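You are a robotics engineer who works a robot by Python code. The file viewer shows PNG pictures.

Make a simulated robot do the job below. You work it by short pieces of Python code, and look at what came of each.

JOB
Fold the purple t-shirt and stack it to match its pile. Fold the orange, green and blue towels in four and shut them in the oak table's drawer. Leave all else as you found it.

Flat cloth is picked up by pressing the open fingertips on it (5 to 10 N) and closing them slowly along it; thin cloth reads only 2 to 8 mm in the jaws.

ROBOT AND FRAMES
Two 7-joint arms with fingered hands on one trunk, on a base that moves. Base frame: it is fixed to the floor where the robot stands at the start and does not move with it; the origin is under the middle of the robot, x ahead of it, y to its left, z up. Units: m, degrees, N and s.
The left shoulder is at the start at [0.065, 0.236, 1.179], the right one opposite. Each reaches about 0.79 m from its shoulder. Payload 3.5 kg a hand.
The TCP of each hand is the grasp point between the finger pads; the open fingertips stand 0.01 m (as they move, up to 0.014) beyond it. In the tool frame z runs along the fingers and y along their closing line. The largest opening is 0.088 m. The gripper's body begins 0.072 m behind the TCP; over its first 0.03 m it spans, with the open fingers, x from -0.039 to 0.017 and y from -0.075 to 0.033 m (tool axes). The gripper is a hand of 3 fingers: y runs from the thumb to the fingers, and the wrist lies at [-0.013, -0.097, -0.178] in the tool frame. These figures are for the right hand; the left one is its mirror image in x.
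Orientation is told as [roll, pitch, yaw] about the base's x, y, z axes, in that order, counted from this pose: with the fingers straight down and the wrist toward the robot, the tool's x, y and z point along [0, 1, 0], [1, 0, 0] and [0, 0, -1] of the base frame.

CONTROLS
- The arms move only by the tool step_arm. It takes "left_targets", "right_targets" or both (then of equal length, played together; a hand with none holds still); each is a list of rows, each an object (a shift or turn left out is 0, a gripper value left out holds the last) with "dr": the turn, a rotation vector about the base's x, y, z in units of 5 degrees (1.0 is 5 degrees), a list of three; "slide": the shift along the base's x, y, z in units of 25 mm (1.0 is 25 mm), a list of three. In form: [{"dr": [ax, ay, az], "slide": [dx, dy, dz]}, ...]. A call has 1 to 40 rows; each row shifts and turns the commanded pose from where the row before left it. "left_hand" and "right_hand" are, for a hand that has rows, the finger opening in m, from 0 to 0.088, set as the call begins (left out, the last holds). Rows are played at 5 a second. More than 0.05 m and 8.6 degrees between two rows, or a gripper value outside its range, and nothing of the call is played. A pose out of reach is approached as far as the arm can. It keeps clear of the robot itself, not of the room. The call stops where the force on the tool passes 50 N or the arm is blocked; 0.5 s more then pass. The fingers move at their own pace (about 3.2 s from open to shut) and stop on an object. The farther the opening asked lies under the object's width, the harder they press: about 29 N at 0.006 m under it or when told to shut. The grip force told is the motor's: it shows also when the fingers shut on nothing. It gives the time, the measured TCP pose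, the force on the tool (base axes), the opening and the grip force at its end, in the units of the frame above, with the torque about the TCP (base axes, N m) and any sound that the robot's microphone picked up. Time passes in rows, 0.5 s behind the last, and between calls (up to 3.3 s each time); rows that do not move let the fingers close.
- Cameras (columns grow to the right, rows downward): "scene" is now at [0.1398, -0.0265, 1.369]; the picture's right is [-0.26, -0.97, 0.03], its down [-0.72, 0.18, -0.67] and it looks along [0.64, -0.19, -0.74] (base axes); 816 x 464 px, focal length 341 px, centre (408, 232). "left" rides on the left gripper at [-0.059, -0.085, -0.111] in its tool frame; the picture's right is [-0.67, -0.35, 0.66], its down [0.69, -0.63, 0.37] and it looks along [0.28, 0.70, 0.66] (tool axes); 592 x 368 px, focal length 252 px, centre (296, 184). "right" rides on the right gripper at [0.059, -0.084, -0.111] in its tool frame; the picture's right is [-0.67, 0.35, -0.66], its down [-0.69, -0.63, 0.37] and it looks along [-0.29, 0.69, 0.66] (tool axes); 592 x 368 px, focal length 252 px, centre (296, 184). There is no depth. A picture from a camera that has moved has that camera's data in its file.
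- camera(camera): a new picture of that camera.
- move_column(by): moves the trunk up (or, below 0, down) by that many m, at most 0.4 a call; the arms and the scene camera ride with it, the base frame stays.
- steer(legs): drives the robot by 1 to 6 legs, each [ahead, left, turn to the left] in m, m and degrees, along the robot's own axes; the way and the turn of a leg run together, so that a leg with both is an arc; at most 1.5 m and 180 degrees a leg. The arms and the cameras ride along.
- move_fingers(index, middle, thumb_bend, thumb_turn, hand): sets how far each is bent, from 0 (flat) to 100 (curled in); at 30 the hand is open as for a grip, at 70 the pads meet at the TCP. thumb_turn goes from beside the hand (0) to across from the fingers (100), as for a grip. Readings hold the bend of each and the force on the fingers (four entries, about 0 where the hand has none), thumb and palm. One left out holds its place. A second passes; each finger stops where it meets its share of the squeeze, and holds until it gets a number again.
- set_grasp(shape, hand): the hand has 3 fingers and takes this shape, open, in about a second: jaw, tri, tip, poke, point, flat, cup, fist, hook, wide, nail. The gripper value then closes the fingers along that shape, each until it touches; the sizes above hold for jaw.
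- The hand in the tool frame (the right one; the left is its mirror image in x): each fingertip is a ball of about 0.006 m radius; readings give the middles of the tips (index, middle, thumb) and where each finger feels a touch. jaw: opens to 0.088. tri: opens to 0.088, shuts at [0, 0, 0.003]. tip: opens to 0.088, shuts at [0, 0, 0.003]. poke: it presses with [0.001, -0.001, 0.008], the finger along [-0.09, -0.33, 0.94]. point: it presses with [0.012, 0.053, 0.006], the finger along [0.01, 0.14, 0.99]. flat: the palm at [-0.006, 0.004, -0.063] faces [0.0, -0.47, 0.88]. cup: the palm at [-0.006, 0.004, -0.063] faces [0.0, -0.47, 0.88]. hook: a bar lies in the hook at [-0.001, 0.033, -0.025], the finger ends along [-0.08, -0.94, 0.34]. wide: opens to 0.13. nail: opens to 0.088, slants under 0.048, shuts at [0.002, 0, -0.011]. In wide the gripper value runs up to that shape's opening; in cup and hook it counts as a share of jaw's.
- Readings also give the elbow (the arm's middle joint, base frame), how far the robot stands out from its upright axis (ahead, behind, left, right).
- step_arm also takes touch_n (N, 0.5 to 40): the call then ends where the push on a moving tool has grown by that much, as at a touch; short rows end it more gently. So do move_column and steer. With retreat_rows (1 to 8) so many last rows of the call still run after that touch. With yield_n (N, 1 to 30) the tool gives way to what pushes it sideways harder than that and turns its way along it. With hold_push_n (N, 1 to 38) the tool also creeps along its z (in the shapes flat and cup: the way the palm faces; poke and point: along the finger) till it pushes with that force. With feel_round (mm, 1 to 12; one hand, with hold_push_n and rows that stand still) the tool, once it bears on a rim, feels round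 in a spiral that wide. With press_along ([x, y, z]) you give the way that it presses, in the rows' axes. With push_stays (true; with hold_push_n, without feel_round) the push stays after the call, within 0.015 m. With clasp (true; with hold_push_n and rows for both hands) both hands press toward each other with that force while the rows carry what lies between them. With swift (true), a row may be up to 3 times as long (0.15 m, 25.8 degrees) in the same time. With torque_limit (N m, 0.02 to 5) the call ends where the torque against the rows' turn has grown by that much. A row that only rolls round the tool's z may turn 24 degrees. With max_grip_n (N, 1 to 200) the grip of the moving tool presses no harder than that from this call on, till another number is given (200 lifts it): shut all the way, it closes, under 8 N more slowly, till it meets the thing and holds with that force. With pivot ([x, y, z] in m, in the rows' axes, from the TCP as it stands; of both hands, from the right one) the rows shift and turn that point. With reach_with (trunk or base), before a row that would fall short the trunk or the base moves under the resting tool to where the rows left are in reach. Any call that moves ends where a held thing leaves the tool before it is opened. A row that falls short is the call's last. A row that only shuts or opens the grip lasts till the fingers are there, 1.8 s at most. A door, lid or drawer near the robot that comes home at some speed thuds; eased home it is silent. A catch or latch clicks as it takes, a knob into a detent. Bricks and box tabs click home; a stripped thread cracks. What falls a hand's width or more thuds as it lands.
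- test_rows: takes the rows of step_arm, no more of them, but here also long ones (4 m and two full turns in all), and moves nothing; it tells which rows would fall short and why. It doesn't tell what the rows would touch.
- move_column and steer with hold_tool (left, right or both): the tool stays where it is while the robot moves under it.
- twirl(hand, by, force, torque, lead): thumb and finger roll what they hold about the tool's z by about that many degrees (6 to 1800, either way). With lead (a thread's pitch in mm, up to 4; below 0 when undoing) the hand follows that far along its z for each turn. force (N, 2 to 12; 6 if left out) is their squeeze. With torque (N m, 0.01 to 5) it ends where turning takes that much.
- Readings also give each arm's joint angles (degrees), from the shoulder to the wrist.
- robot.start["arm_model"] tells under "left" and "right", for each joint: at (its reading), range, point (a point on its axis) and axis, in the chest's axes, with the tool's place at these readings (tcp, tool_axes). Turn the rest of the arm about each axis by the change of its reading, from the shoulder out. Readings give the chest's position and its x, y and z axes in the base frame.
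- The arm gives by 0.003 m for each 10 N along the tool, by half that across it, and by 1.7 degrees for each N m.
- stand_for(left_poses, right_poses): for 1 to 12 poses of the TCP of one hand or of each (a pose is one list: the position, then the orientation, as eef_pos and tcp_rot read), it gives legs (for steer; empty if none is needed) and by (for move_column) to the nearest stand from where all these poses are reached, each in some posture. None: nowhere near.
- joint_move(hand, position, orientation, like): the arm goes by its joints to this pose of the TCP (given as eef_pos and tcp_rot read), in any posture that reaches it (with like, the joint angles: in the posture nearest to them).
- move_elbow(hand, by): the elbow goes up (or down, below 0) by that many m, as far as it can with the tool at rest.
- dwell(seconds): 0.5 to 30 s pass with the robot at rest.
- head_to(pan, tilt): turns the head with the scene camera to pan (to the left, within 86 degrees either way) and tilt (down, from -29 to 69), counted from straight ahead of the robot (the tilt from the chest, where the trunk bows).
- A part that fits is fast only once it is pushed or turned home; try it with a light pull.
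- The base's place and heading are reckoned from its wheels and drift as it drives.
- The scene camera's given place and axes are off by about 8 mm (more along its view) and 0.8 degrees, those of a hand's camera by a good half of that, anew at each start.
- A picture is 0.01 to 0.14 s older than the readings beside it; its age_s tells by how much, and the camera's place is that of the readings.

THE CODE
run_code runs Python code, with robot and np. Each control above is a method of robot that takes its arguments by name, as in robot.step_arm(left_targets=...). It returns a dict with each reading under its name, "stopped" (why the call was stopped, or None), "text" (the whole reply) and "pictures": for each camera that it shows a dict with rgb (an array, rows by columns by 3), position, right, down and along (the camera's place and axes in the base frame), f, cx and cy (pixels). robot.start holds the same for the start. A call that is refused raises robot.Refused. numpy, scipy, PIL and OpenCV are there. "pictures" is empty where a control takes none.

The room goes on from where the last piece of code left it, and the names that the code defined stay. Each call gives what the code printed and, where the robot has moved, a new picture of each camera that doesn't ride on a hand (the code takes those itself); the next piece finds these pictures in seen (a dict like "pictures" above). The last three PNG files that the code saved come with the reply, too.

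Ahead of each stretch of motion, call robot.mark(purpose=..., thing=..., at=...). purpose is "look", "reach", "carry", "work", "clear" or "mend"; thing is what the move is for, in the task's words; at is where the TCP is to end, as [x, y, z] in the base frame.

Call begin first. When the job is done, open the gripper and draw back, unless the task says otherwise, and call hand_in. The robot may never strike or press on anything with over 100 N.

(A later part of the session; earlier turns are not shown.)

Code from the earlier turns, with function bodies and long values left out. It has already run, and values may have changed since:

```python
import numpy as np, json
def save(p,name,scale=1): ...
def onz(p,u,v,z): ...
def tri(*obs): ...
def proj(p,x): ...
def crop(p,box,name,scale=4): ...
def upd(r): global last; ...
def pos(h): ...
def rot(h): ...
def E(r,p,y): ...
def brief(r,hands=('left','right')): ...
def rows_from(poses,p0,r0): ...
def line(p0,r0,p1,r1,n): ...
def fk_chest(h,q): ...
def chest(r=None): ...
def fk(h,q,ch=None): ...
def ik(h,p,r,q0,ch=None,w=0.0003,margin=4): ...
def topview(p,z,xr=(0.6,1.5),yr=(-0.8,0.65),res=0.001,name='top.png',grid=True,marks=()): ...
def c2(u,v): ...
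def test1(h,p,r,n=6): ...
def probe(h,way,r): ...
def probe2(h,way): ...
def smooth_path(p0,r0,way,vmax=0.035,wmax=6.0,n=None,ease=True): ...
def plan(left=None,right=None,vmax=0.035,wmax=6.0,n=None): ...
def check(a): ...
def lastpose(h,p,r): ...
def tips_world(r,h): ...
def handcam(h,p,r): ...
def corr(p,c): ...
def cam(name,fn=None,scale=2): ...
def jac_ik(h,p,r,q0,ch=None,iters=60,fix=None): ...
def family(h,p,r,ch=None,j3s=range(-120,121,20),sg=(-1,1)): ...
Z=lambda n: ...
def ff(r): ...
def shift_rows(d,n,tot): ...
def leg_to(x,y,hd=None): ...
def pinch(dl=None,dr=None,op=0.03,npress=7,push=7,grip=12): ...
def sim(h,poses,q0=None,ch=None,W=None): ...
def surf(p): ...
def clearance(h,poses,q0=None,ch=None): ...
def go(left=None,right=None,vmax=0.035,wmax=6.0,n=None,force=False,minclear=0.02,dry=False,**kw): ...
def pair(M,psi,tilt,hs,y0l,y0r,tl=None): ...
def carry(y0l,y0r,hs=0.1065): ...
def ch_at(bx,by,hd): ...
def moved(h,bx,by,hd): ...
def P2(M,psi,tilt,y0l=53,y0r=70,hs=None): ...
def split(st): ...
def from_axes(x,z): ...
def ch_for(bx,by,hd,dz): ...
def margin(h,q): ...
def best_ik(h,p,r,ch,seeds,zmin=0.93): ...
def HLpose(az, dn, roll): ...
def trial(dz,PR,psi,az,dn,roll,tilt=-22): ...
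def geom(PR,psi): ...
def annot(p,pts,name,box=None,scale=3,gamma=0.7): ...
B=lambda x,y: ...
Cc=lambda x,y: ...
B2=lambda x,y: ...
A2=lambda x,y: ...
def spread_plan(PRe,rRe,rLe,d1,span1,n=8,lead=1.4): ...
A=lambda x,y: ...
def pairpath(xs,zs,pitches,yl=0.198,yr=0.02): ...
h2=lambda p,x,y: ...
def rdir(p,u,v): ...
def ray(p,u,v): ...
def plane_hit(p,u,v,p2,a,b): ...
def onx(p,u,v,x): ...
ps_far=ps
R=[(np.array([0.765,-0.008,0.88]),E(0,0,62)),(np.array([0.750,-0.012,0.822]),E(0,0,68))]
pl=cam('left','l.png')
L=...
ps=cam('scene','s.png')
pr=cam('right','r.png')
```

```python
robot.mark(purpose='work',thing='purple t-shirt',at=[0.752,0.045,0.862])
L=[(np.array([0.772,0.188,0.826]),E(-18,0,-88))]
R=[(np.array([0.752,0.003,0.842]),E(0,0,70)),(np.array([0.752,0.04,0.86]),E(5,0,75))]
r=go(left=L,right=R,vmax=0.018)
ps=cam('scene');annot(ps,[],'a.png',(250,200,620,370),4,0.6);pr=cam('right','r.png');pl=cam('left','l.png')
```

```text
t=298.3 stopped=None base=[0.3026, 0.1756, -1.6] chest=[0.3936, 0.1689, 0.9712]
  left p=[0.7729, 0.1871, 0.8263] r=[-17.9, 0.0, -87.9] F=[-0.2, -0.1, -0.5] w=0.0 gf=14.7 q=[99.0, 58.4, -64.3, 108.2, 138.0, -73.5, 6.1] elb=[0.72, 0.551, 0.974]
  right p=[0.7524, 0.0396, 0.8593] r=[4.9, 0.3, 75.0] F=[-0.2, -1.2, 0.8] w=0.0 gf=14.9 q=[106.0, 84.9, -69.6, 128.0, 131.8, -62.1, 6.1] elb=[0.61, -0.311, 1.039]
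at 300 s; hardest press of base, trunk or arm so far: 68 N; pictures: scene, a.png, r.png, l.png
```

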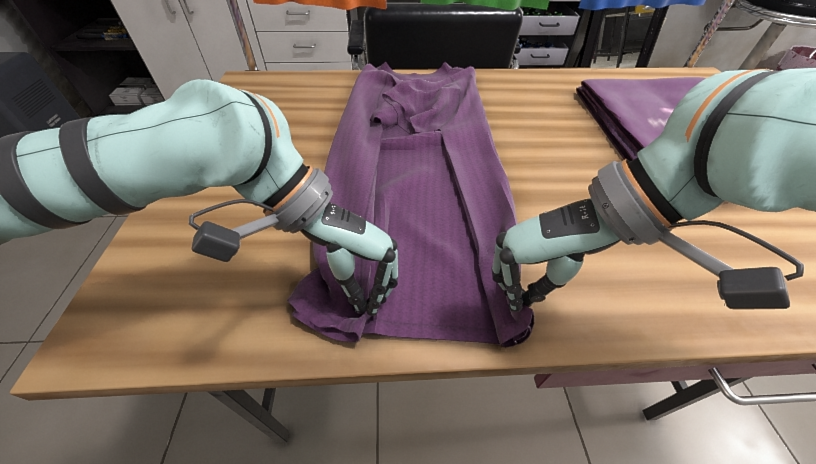

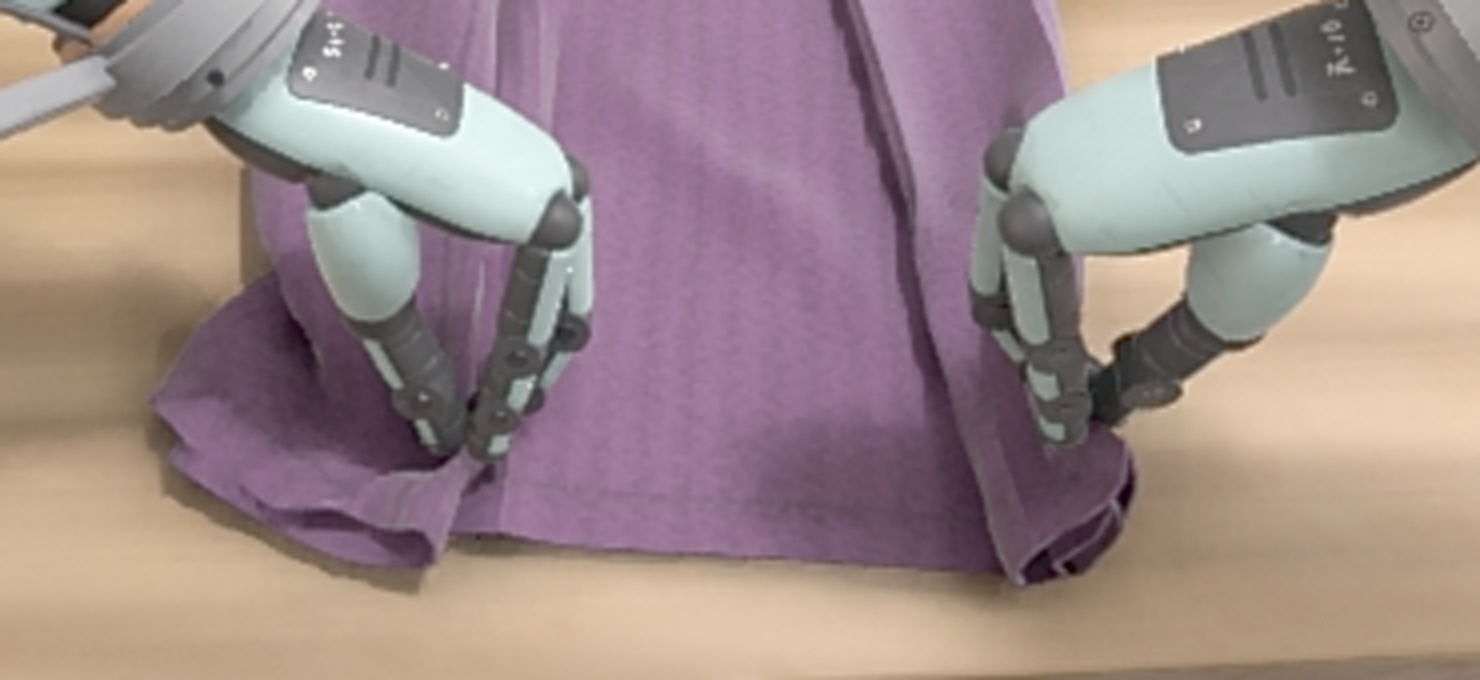

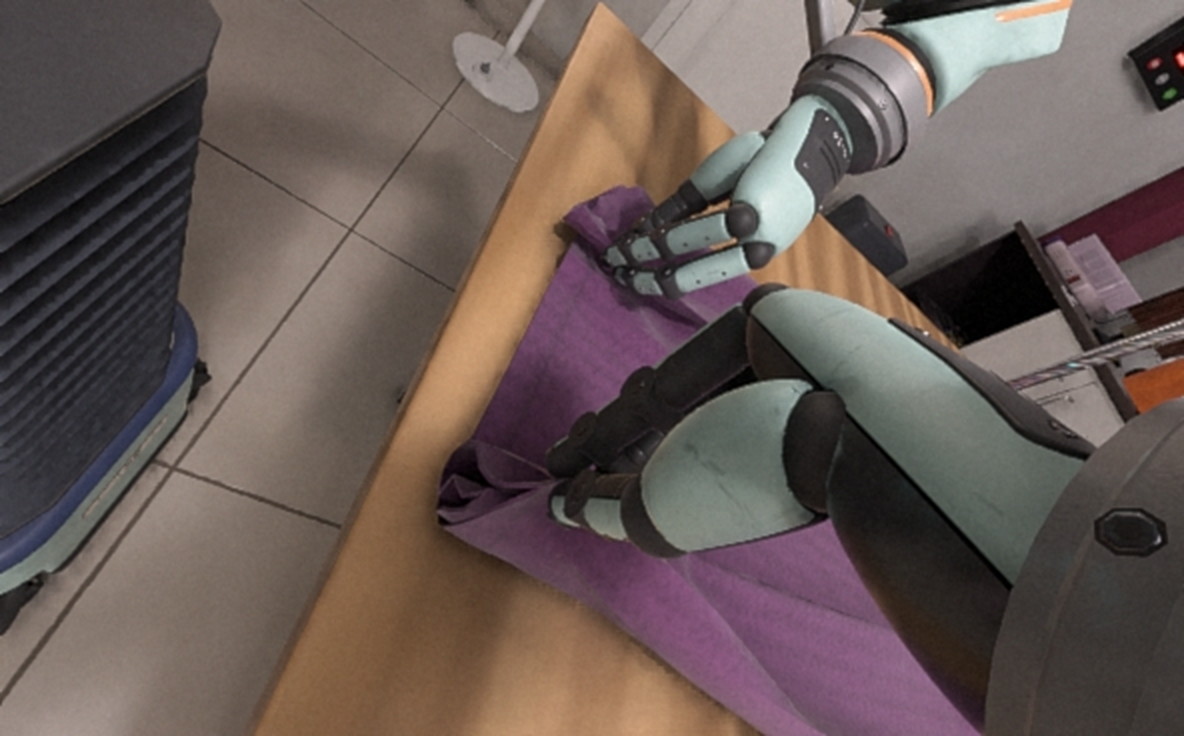

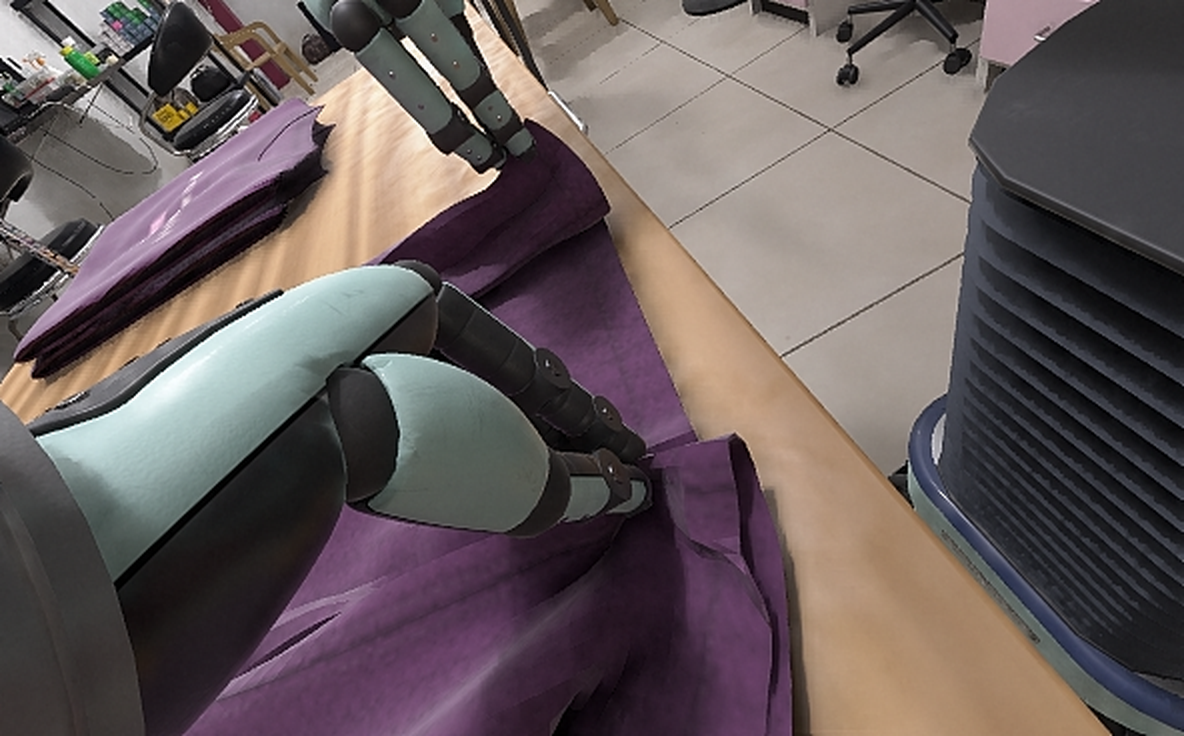

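```python
robot.mark(purpose='reach',thing='purple t-shirt',at=[0.78,0.27,0.865])
r=upd(robot.step_arm(left_targets=shift_rows(np.array([0.0,-0.006,0.003]),4,5),left_hand=0.045));brief(r,['left'])
L=[(pos('left')+[0,-0.004,0.04],E(-14,0,-85)),(np.array([0.778,0.225,0.885]),E(-5,0,-65)),(np.array([0.78,0.272,0.868]),E(0,0,-48))]
R=[(np.array([0.752,-0.003,0.835]),E(0,0,62))]
r=go(left=L,right=R,vmax=0.03)
ps=cam('scene');annot(ps,[],'a.png',(230,200,620,370),4,0.6);pl=cam('left','l.png');topview(pl,0.812,(0.70,0.95),(0.12,0.37),0.0003,'top.png');
```

```text
t=301.0 stopped=None base=[0.3026, 0.1756, -1.5] chest=[0.3934, 0.1688, 0.9712]
  left p=[0.7728, 0.1814, 0.8294] r=[-18.0, 0.0, -87.9] F=[-0.4, 0.7, 0.3] w=0.0448 gf=0.1 q=[99.7, 57.5, -64.5, 107.7, 137.9, -73.6, 6.8] elb=[0.723, 0.546, 0.975]
t=304.0 stopped=None base=[0.3026, 0.1756, -1.5] chest=[0.3929, 0.1689, 0.9712]
  left p=[0.7797, 0.2725, 0.8679] r=[0.0, -0.1, -47.8] F=[-0.7, 0.2, 1.1] w=0.0448 gf=0.1 q=[108.9, 82.7, -67.8, 135.6, 103.5, -68.3, 57.3] elb=[0.641, 0.63, 1.046]
  right p=[0.7525, -0.0027, 0.8346] r=[0.1, 0.0, 62.2] F=[0.0, 1.8, 1.6] w=0.0 gf=15.3 q=[101.6, 95.2, -71.0, 136.3, 115.3, -54.2, 16.2] elb=[0.562, -0.336, 1.042]
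at 305 s; hardest press of base, trunk or arm so far: 68 N; pictures: scene, a.png, l.png, top.png
```

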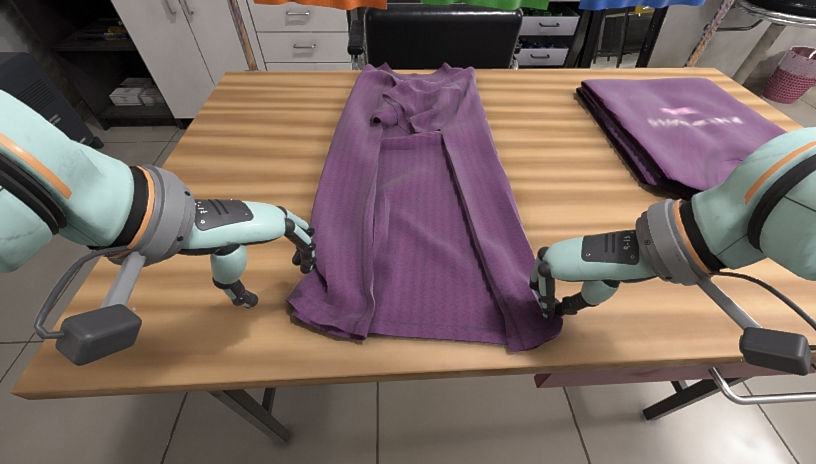

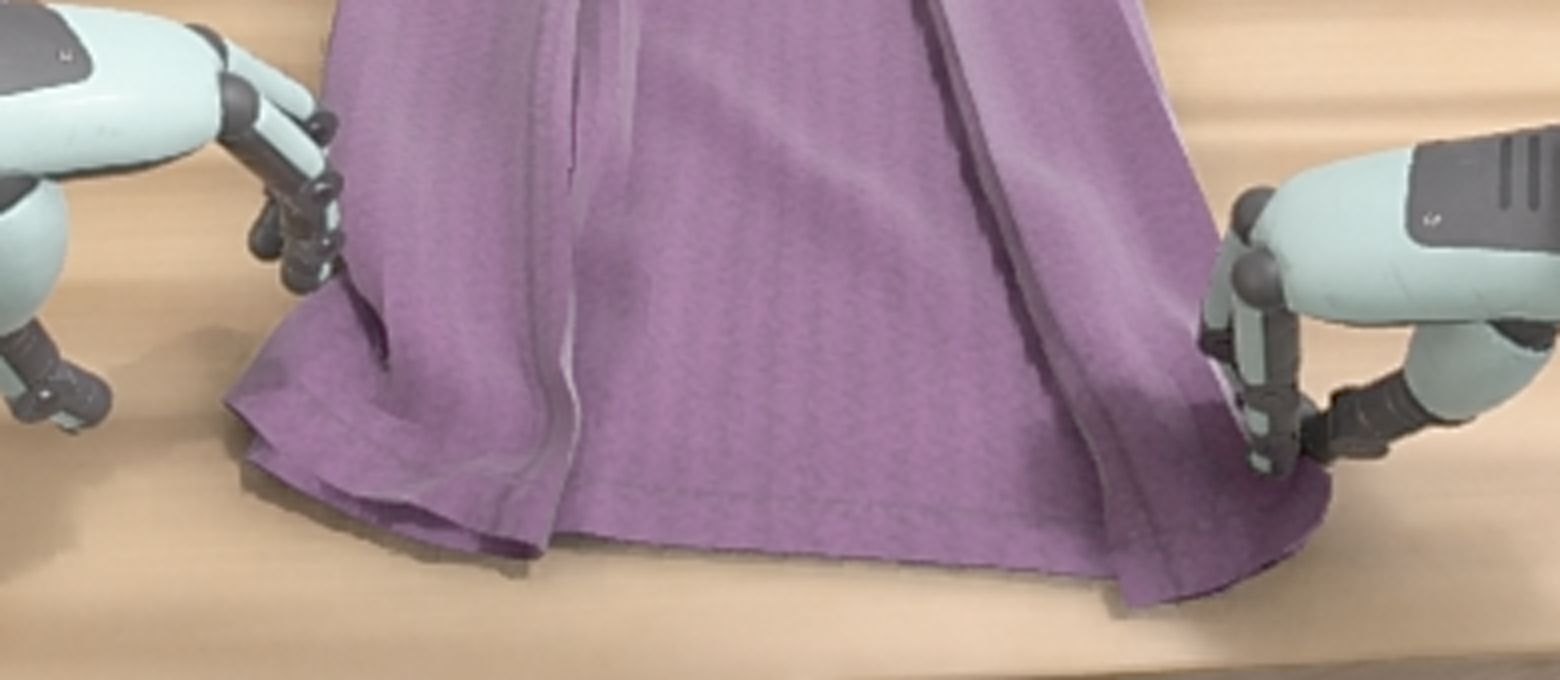

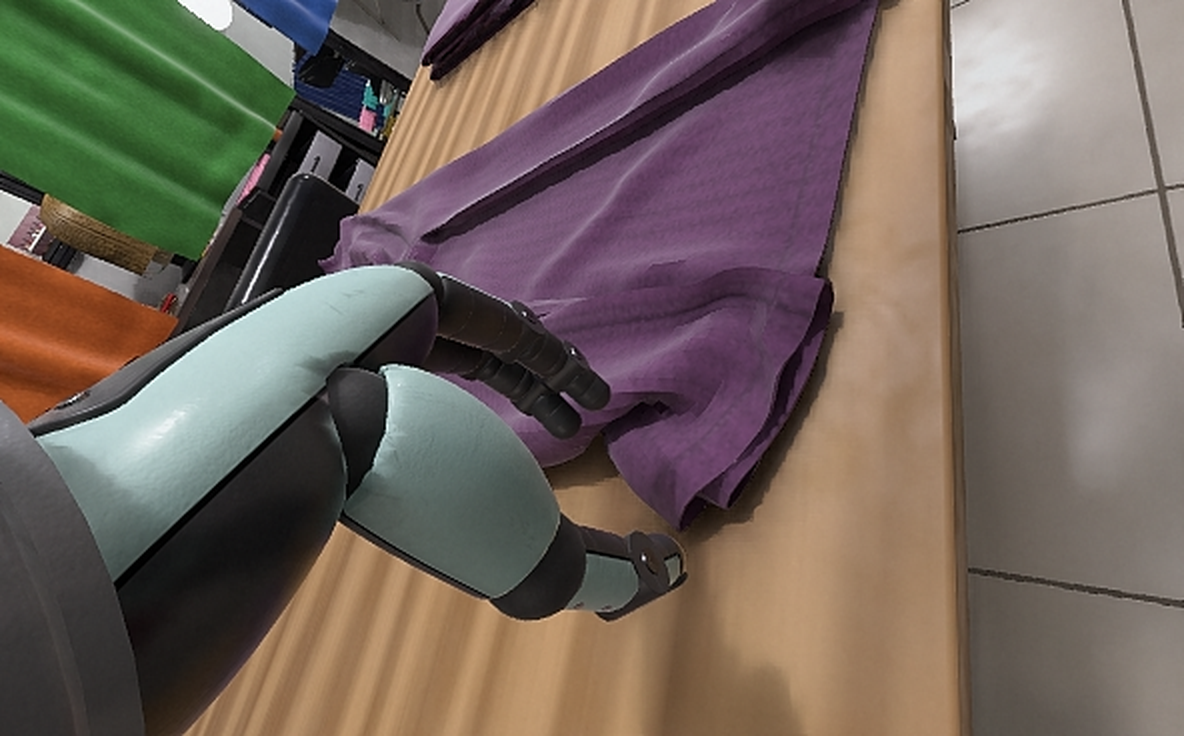

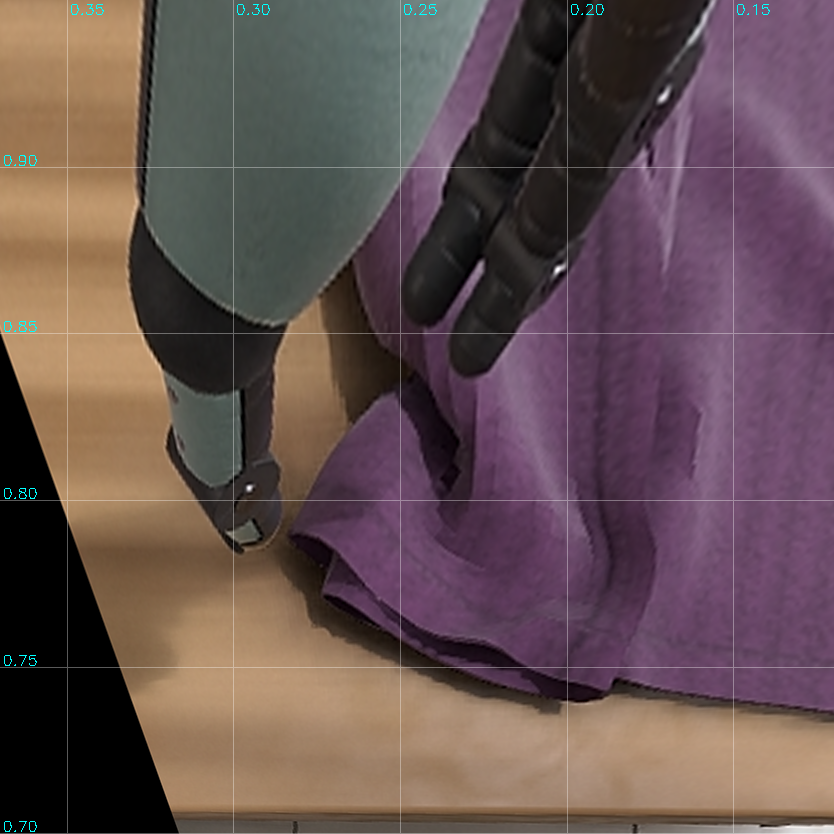

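```python
robot.mark(purpose='reach',thing='purple t-shirt',at=[0.766,0.26,0.812])
r=go(left=[(np.array([0.766,0.260,0.821]),E(0,0,-36))],vmax=0.02)
r=pinch(dl=np.array([0.013,-0.0095,0]),op=0.045,grip=15)
robot.mark(purpose='work',thing='purple t-shirt',at=[0.885,-0.008,1.03])
L=[(np.array([0.785,0.25,0.87]),E(0,0,-32)),(np.array([0.83,0.246,0.965]),E(0,-2,-18)),(np.array([0.9,0.242,1.025]),E(0,-3,-4))]
R=[(np.array([0.762,-0.003,0.885]),E(0,0,52)),(np.array([0.812,-0.005,0.972]),E(0,-2,28)),(np.array([0.885,-0.008,1.03]),E(0,-3,4))]
r=go(left=L,right=R,vmax=0.024,wmax=5)
ps=cam('scene','s.png');pl=cam('left','l.png');pr=cam('right','r.png')
```

```text
t=306.2 stopped=None base=[0.3026, 0.1757, -1.5] chest=[0.3937, 0.1687, 0.9696]
  left p=[0.766, 0.26, 0.8207] r=[0.2, 0.4, -36.2] F=[-1.4, 0.8, 1.0] w=0.0448 gf=0.0 q=[109.0, 76.9, -75.2, 142.1, 87.2, -75.1, 85.3] elb=[0.666, 0.611, 1.034]
t=308.0 stopped=None base=[0.3026, 0.1757, -1.5] chest=[0.3932, 0.1688, 0.9698]
  left p=[0.7662, 0.2597, 0.8134] r=[0.3, 0.2, -36.3] F=[-1.8, 1.0, 3.5] w=0.0448 gf=0.0 q=[107.7, 76.4, -75.6, 142.1, 85.1, -74.9, 85.8] elb=[0.668, 0.611, 1.0291]
t=309.4 stopped=None base=[0.3026, 0.1757, -1.5] chest=[0.3929, 0.1689, 0.9698]
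  left p=[0.7663, 0.2594, 0.8128] r=[0.3, -0.1, -36.3] F=[-0.5, 1.4, 7.7] w=0.0444 gf=0.1 q=[107.4, 76.3, -75.6, 142.3, 84.4, -74.9, 86.1] elb=[0.668, 0.611, 1.028]
t=312.1 stopped=None base=[0.3026, 0.1757, -1.5] chest=[0.3929, 0.1688, 0.9698]
  left p=[0.779, 0.2502, 0.8129] r=[0.3, -0.1, -36.3] F=[-1.4, 0.7, 5.7] w=0.0 gf=14.7 q=[107.7, 73.8, -75.7, 139.1, 84.7, -75.0, 85.2] elb=[0.678, 0.602, 1.025]
   tips left [[-0.0049, 0.0015, 0.0028], [0.0077, 0.003, 0.0029], [-0.0004, -0.009, 0.0036]]
t=315.8 stopped=None base=[0.3026, 0.1757, -1.5] chest=[0.394, 0.1688, 0.9697]
  left p=[0.9002, 0.2414, 1.0223] r=[-0.1, -2.9, -3.8] F=[-0.3, -1.7, -1.0] w=0.0 gf=15.0 q=[138.3, 61.7, -78.3, 100.5, 116.3, -102.3, 99.9] elb=[0.686, 0.522, 1.134]
  right p=[0.8846, -0.0076, 1.0294] r=[0.1, -3.1, 3.9] F=[-1.3, -0.1, 0.0] w=0.0 gf=15.5 q=[136.1, 76.2, -76.5, 106.3, 118.3, -98.8, 87.5] elb=[0.628, -0.26, 1.12]
at 317 s; hardest press of base, trunk or arm so far: 68 N; pictures: scene, s.png, l.png, r.png
```

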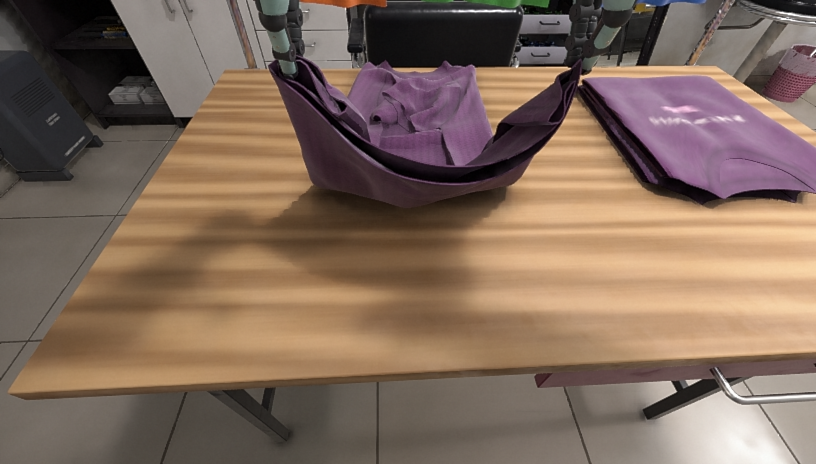

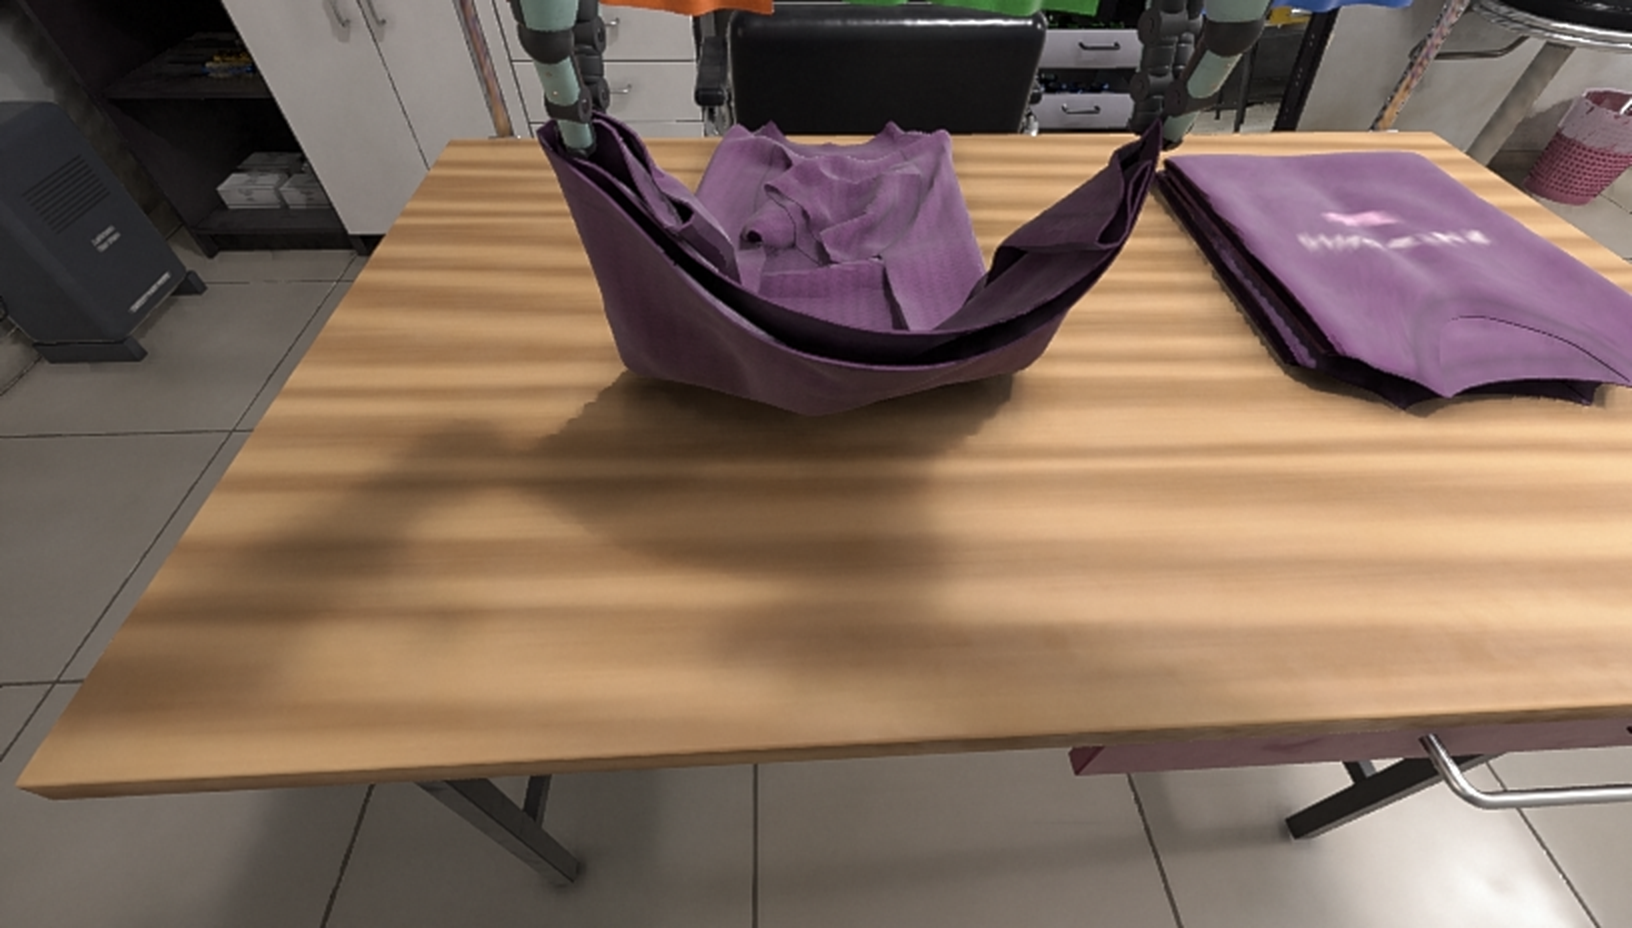

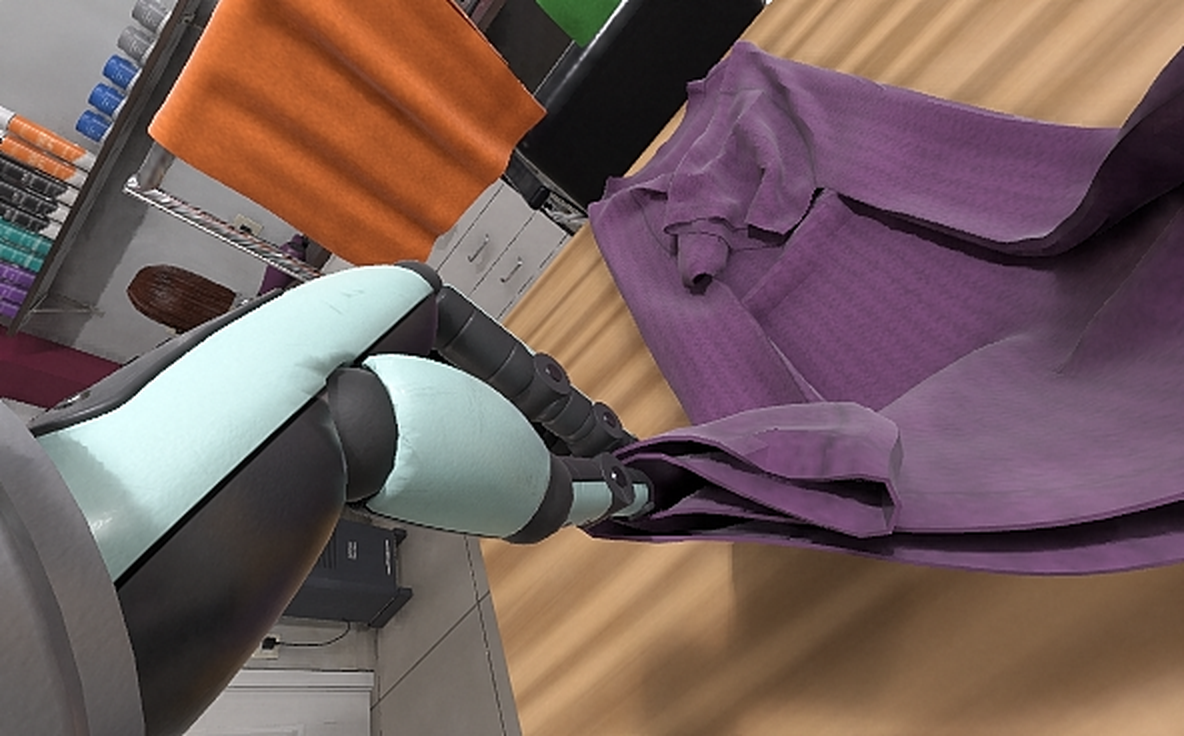

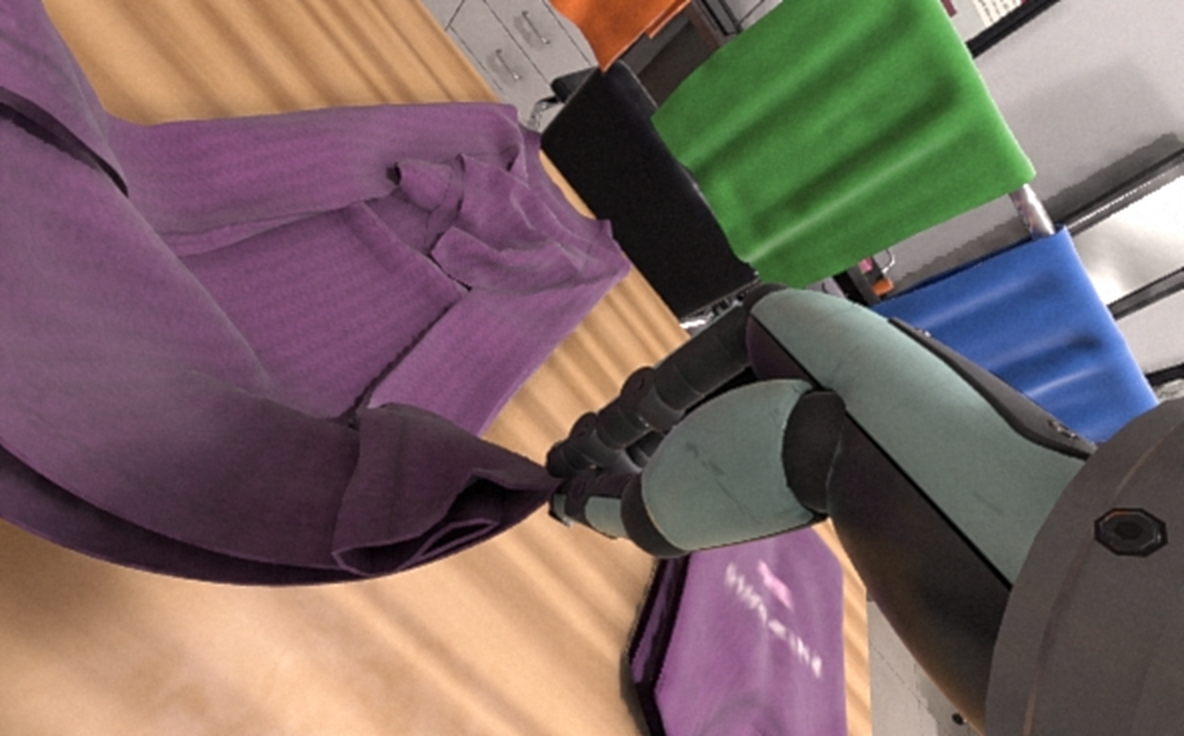

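```python
robot.mark(purpose='work',thing='purple t-shirt',at=[1.338,-0.046,0.835])
r=upd(robot.steer(legs=[leg_to(0.527,0.162)]));brief(r)
ps=cam('scene','s.png')
L=[(np.array([1.22,0.218,1.0]),E(0,0,0)),(np.array([1.31,0.208,0.915]),E(0,0,8)),(np.array([1.348,0.203,0.84]),E(0,-2,12))]
R=[(np.array([1.21,-0.036,1.0]),E(0,-4,-14)),(np.array([1.30,-0.044,0.915]),E(0,-8,-28)),(np.array([1.338,-0.047,0.835]),E(0,-12,-36))]
go(left=L,right=R,dry=True,vmax=0.024)
```

```text
t=319.8 stopped=None base=[0.5287, 0.1574, -1.4] chest=[0.6206, 0.1543, 0.9698]
  left p=[1.1262, 0.2256, 1.0228] r=[-0.1, -2.8, -4.0] F=[0.3, -0.1, -1.2] w=0.0 gf=15.2 q=[138.3, 61.7, -78.3, 100.4, 116.6, -102.4, 99.9] elb=[0.914, 0.507, 1.135]
  right p=[1.1106, -0.0238, 1.0302] r=[0.1, -3.2, 3.8] F=[0.1, -0.1, 0.3] w=0.0 gf=14.7 q=[136.1, 76.2, -76.5, 106.3, 118.3, -98.9, 87.4] elb=[0.853, -0.275, 1.121]
clear left 0.132 (16, np.float64(0.0)) end q [119.  14. -82.  14.  94. -74.  65.] elbow [0.976 0.294 0.996] maxerr 0.0002
clear right 0.135 (16, np.float64(1.0)) end q [117.  37. -92.  50.  83. -84. 106.] elbow [ 0.974 -0.119  1.013] maxerr 0.0
rows 17 ok True
at 320 s; hardest press of base, trunk or arm so far: 68 N; pictures: scene, s.png
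```

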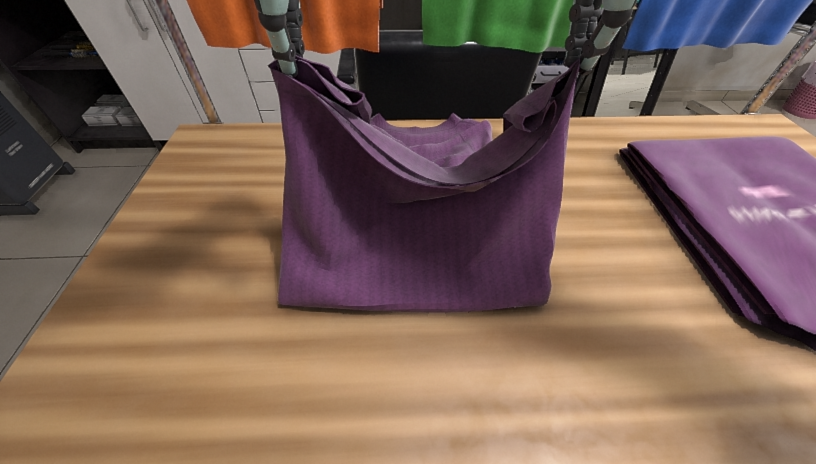

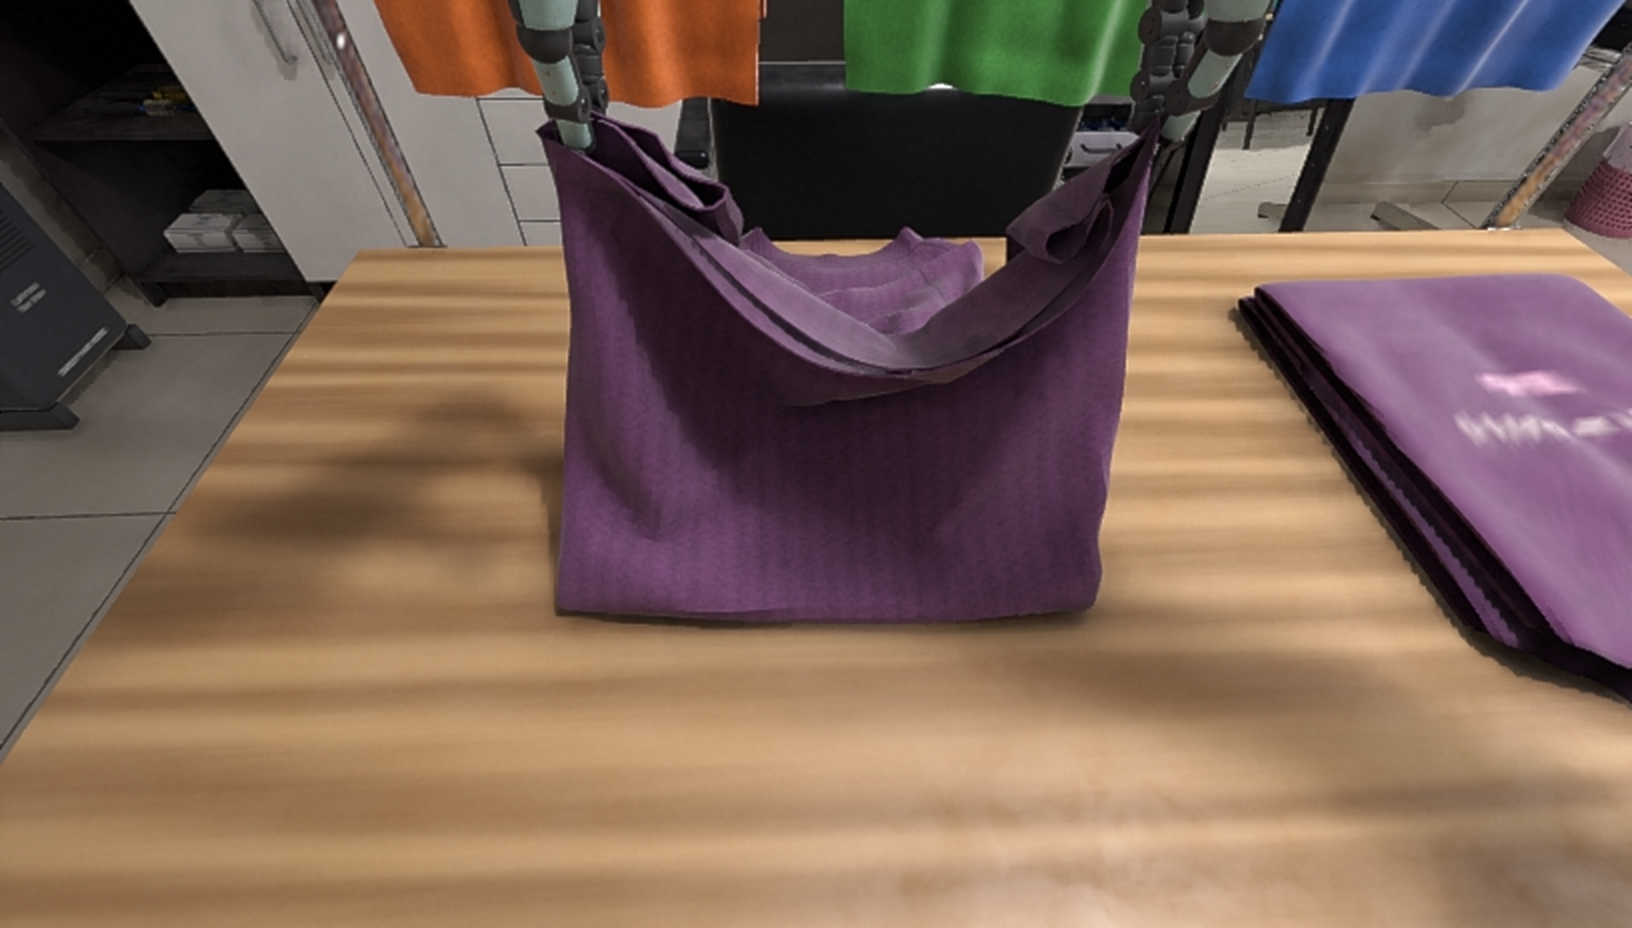

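```python
L=[(np.array([1.22,0.234,1.0]),E(0,0,0)),(np.array([1.31,0.221,0.915]),E(0,0,8)),(np.array([1.348,0.210,0.84]),E(0,-2,12))]
R=[(np.array([1.21,-0.045,1.0]),E(0,-2,-14)),(np.array([1.30,-0.057,0.915]),E(0,-4,-28)),(np.array([1.342,-0.058,0.835]),E(0,-6,-36))]
robot.mark(purpose='work',thing='purple t-shirt',at=[1.342,-0.058,0.835])
r=go(left=L,right=R,vmax=0.024)
ps=cam('scene','s.png');topview(ps,0.82,(0.98,1.48),(-0.15,0.35),0.0005,'top.png');
```

```text
t=324.4 stopped=None base=[0.5286, 0.1574, -1.4] chest=[0.6221, 0.1542, 0.9696]
  left p=[1.3514, 0.2091, 0.8396] r=[0.2, -2.1, 11.9] F=[0.6, 0.1, 0.8] w=0.0 gf=15.0 q=[118.4, 19.5, -80.2, 22.5, 90.8, -75.8, 68.9] elb=[0.979, 0.318, 1.002]
  right p=[1.3427, -0.0581, 0.8347] r=[0.0, -5.9, -36.0] F=[1.1, -1.6, 0.0] w=0.0 gf=15.3 q=[116.5, 35.8, -87.7, 41.9, 87.9, -84.8, 97.0] elb=[0.972, -0.113, 1.01]
at 325 s; hardest press of base, trunk or arm so far: 68 N; pictures: scene, s.png, top.png
```

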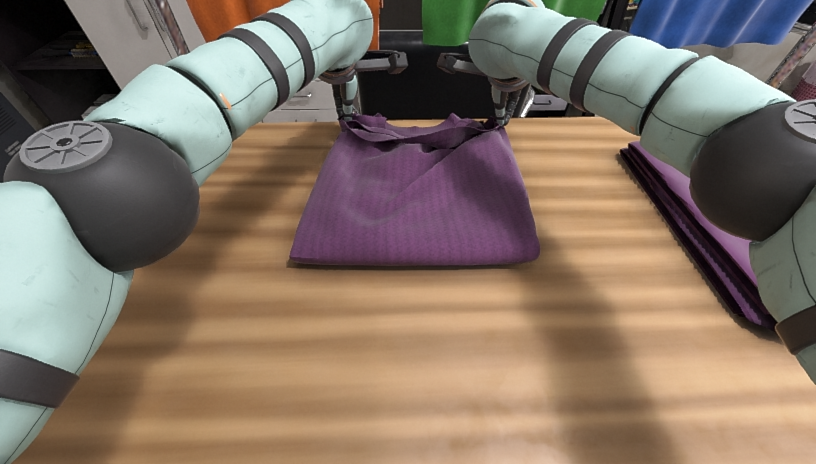

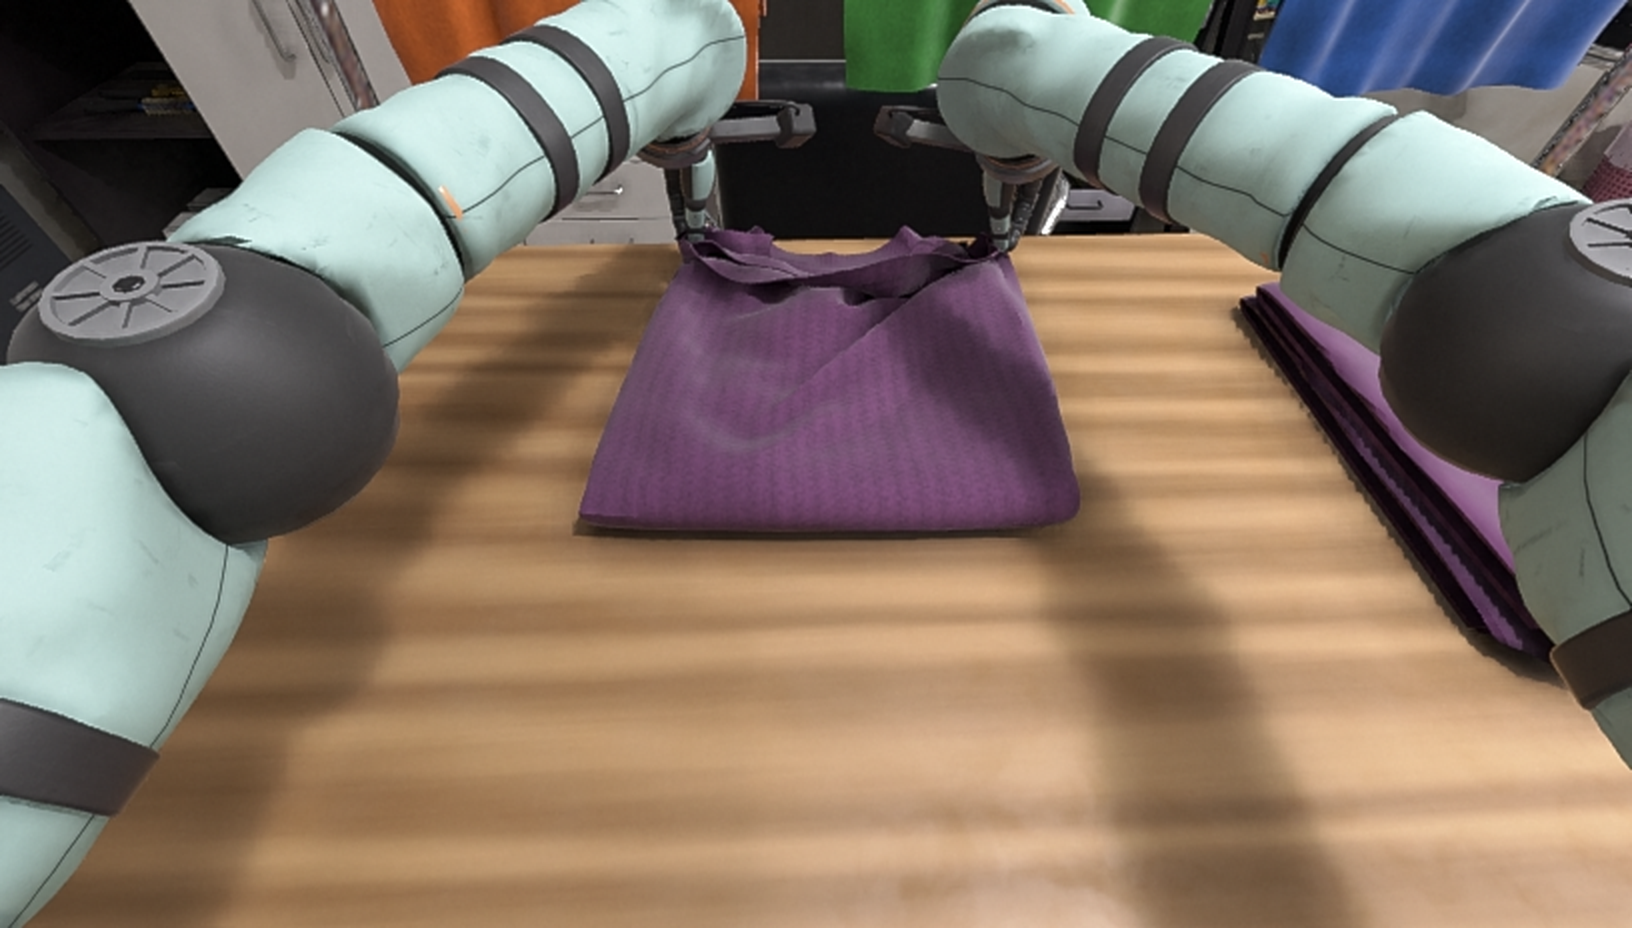

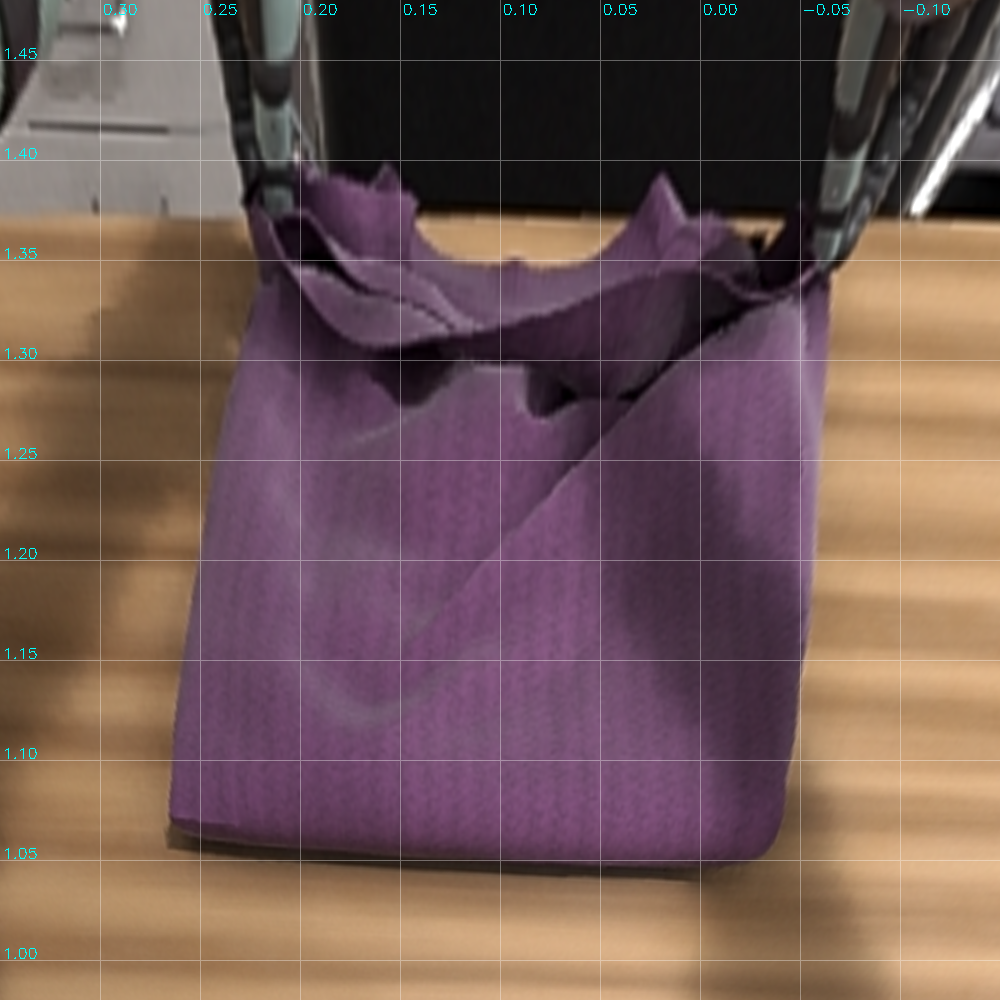

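```python
robot.mark(purpose='work',thing='purple t-shirt',at=[1.346,-0.07,0.832])
r=go(left=[(pos('left')+[0.002,0.014,-0.004],E(0,-2,12))],right=[(pos('right')+[0.006,-0.014,-0.003],E(0,-6,-36))],n=3)
ps=cam('scene');topview(ps,0.82,(0.98,1.48),(-0.15,0.35),0.0006,'a.png')
robot.mark(purpose='clear',thing='purple t-shirt',at=[1.07,0.0,0.92])
r=upd(robot.step_arm(left_targets=shift_rows(np.array([0.0,0.0,0.003]),4,5),right_targets=shift_rows(np.array([0.0,0.0,0.003]),4,5),left_hand=0.035,right_hand=0.035));brief(r)
L=[(pos('left')+[-0.002,0.003,0.045],E(0,-4,10)),(np.array([1.22,0.228,0.935]),E(0,-3,3)),(np.array([1.075,0.225,0.915]),E(0,0,-4))]
R=[(pos('right')+[-0.002,-0.003,0.045],E(0,-6,-33)),(np.array([1.21,-0.03,0.935]),E(0,-3,-18)),(np.array([1.062,0.005,0.915]),E(0,0,-4))]
r=go(left=L,right=R)
ps=cam('scene','s.png');topview(ps,0.825,(0.98,1.48),(-0.15,0.35),0.0005,'top.png');pl=cam('left');pr=cam('right')
```

```text
t=325.9 stopped=None base=[0.5286, 0.1574, -1.4] chest=[0.6221, 0.1542, 0.9696]
  left p=[1.3536, 0.2226, 0.8355] r=[-0.2, -1.9, 12.4] F=[-1.7, -2.4, 0.9] w=0.0 gf=14.9 q=[117.4, 22.4, -80.0, 26.1, 90.3, -75.6, 70.0] elb=[0.983, 0.334, 1.0]
  right p=[1.3485, -0.0719, 0.8318] r=[0.0, -5.8, -35.9] F=[-0.1, 0.4, 0.5] w=0.0 gf=15.0 q=[115.7, 35.7, -87.1, 38.8, 87.3, -82.7, 93.5] elb=[0.972, -0.114, 1.006]
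t=328.2 stopped=None base=[0.5286, 0.1574, -1.4] chest=[0.6221, 0.1542, 0.9696]
  left p=[1.3537, 0.2232, 0.8393] r=[-0.2, -1.9, 12.4] F=[-0.7, -1.8, -1.7] w=0.0348 gf=0.2 q=[117.7, 22.5, -79.8, 26.0, 90.4, -76.0, 69.9] elb=[0.983, 0.334, 1.002]
  right p=[1.349, -0.0719, 0.8346] r=[0.0, -5.8, -35.9] F=[0.1, -0.3, -0.8] w=0.0344 gf=0.1 q=[115.9, 35.6, -86.9, 38.4, 87.4, -82.9, 93.2] elb=[0.972, -0.113, 1.007]
t=332.1 stopped=None base=[0.5286, 0.1574, -1.4] chest=[0.6204, 0.1544, 0.9703]
  left p=[1.0718, 0.2261, 0.9148] r=[0.2, 0.1, -4.1] F=[-1.9, 0.2, 2.0] w=0.0348 gf=0.1 q=[132.5, 65.1, -84.0, 121.3, 107.4, -96.0, 114.3] elb=[0.917, 0.527, 1.11]
  right p=[1.0606, 0.0049, 0.9156] r=[0.0, -0.2, -4.4] F=[1.9, 0.3, 0.5] w=0.0344 gf=0.0 q=[131.9, 74.5, -84.6, 126.3, 108.1, -97.5, 115.4] elb=[0.867, -0.273, 1.105]
at 332 s; hardest press of base, trunk or arm so far: 68 N; pictures: scene, a.png, s.png, top.png
```

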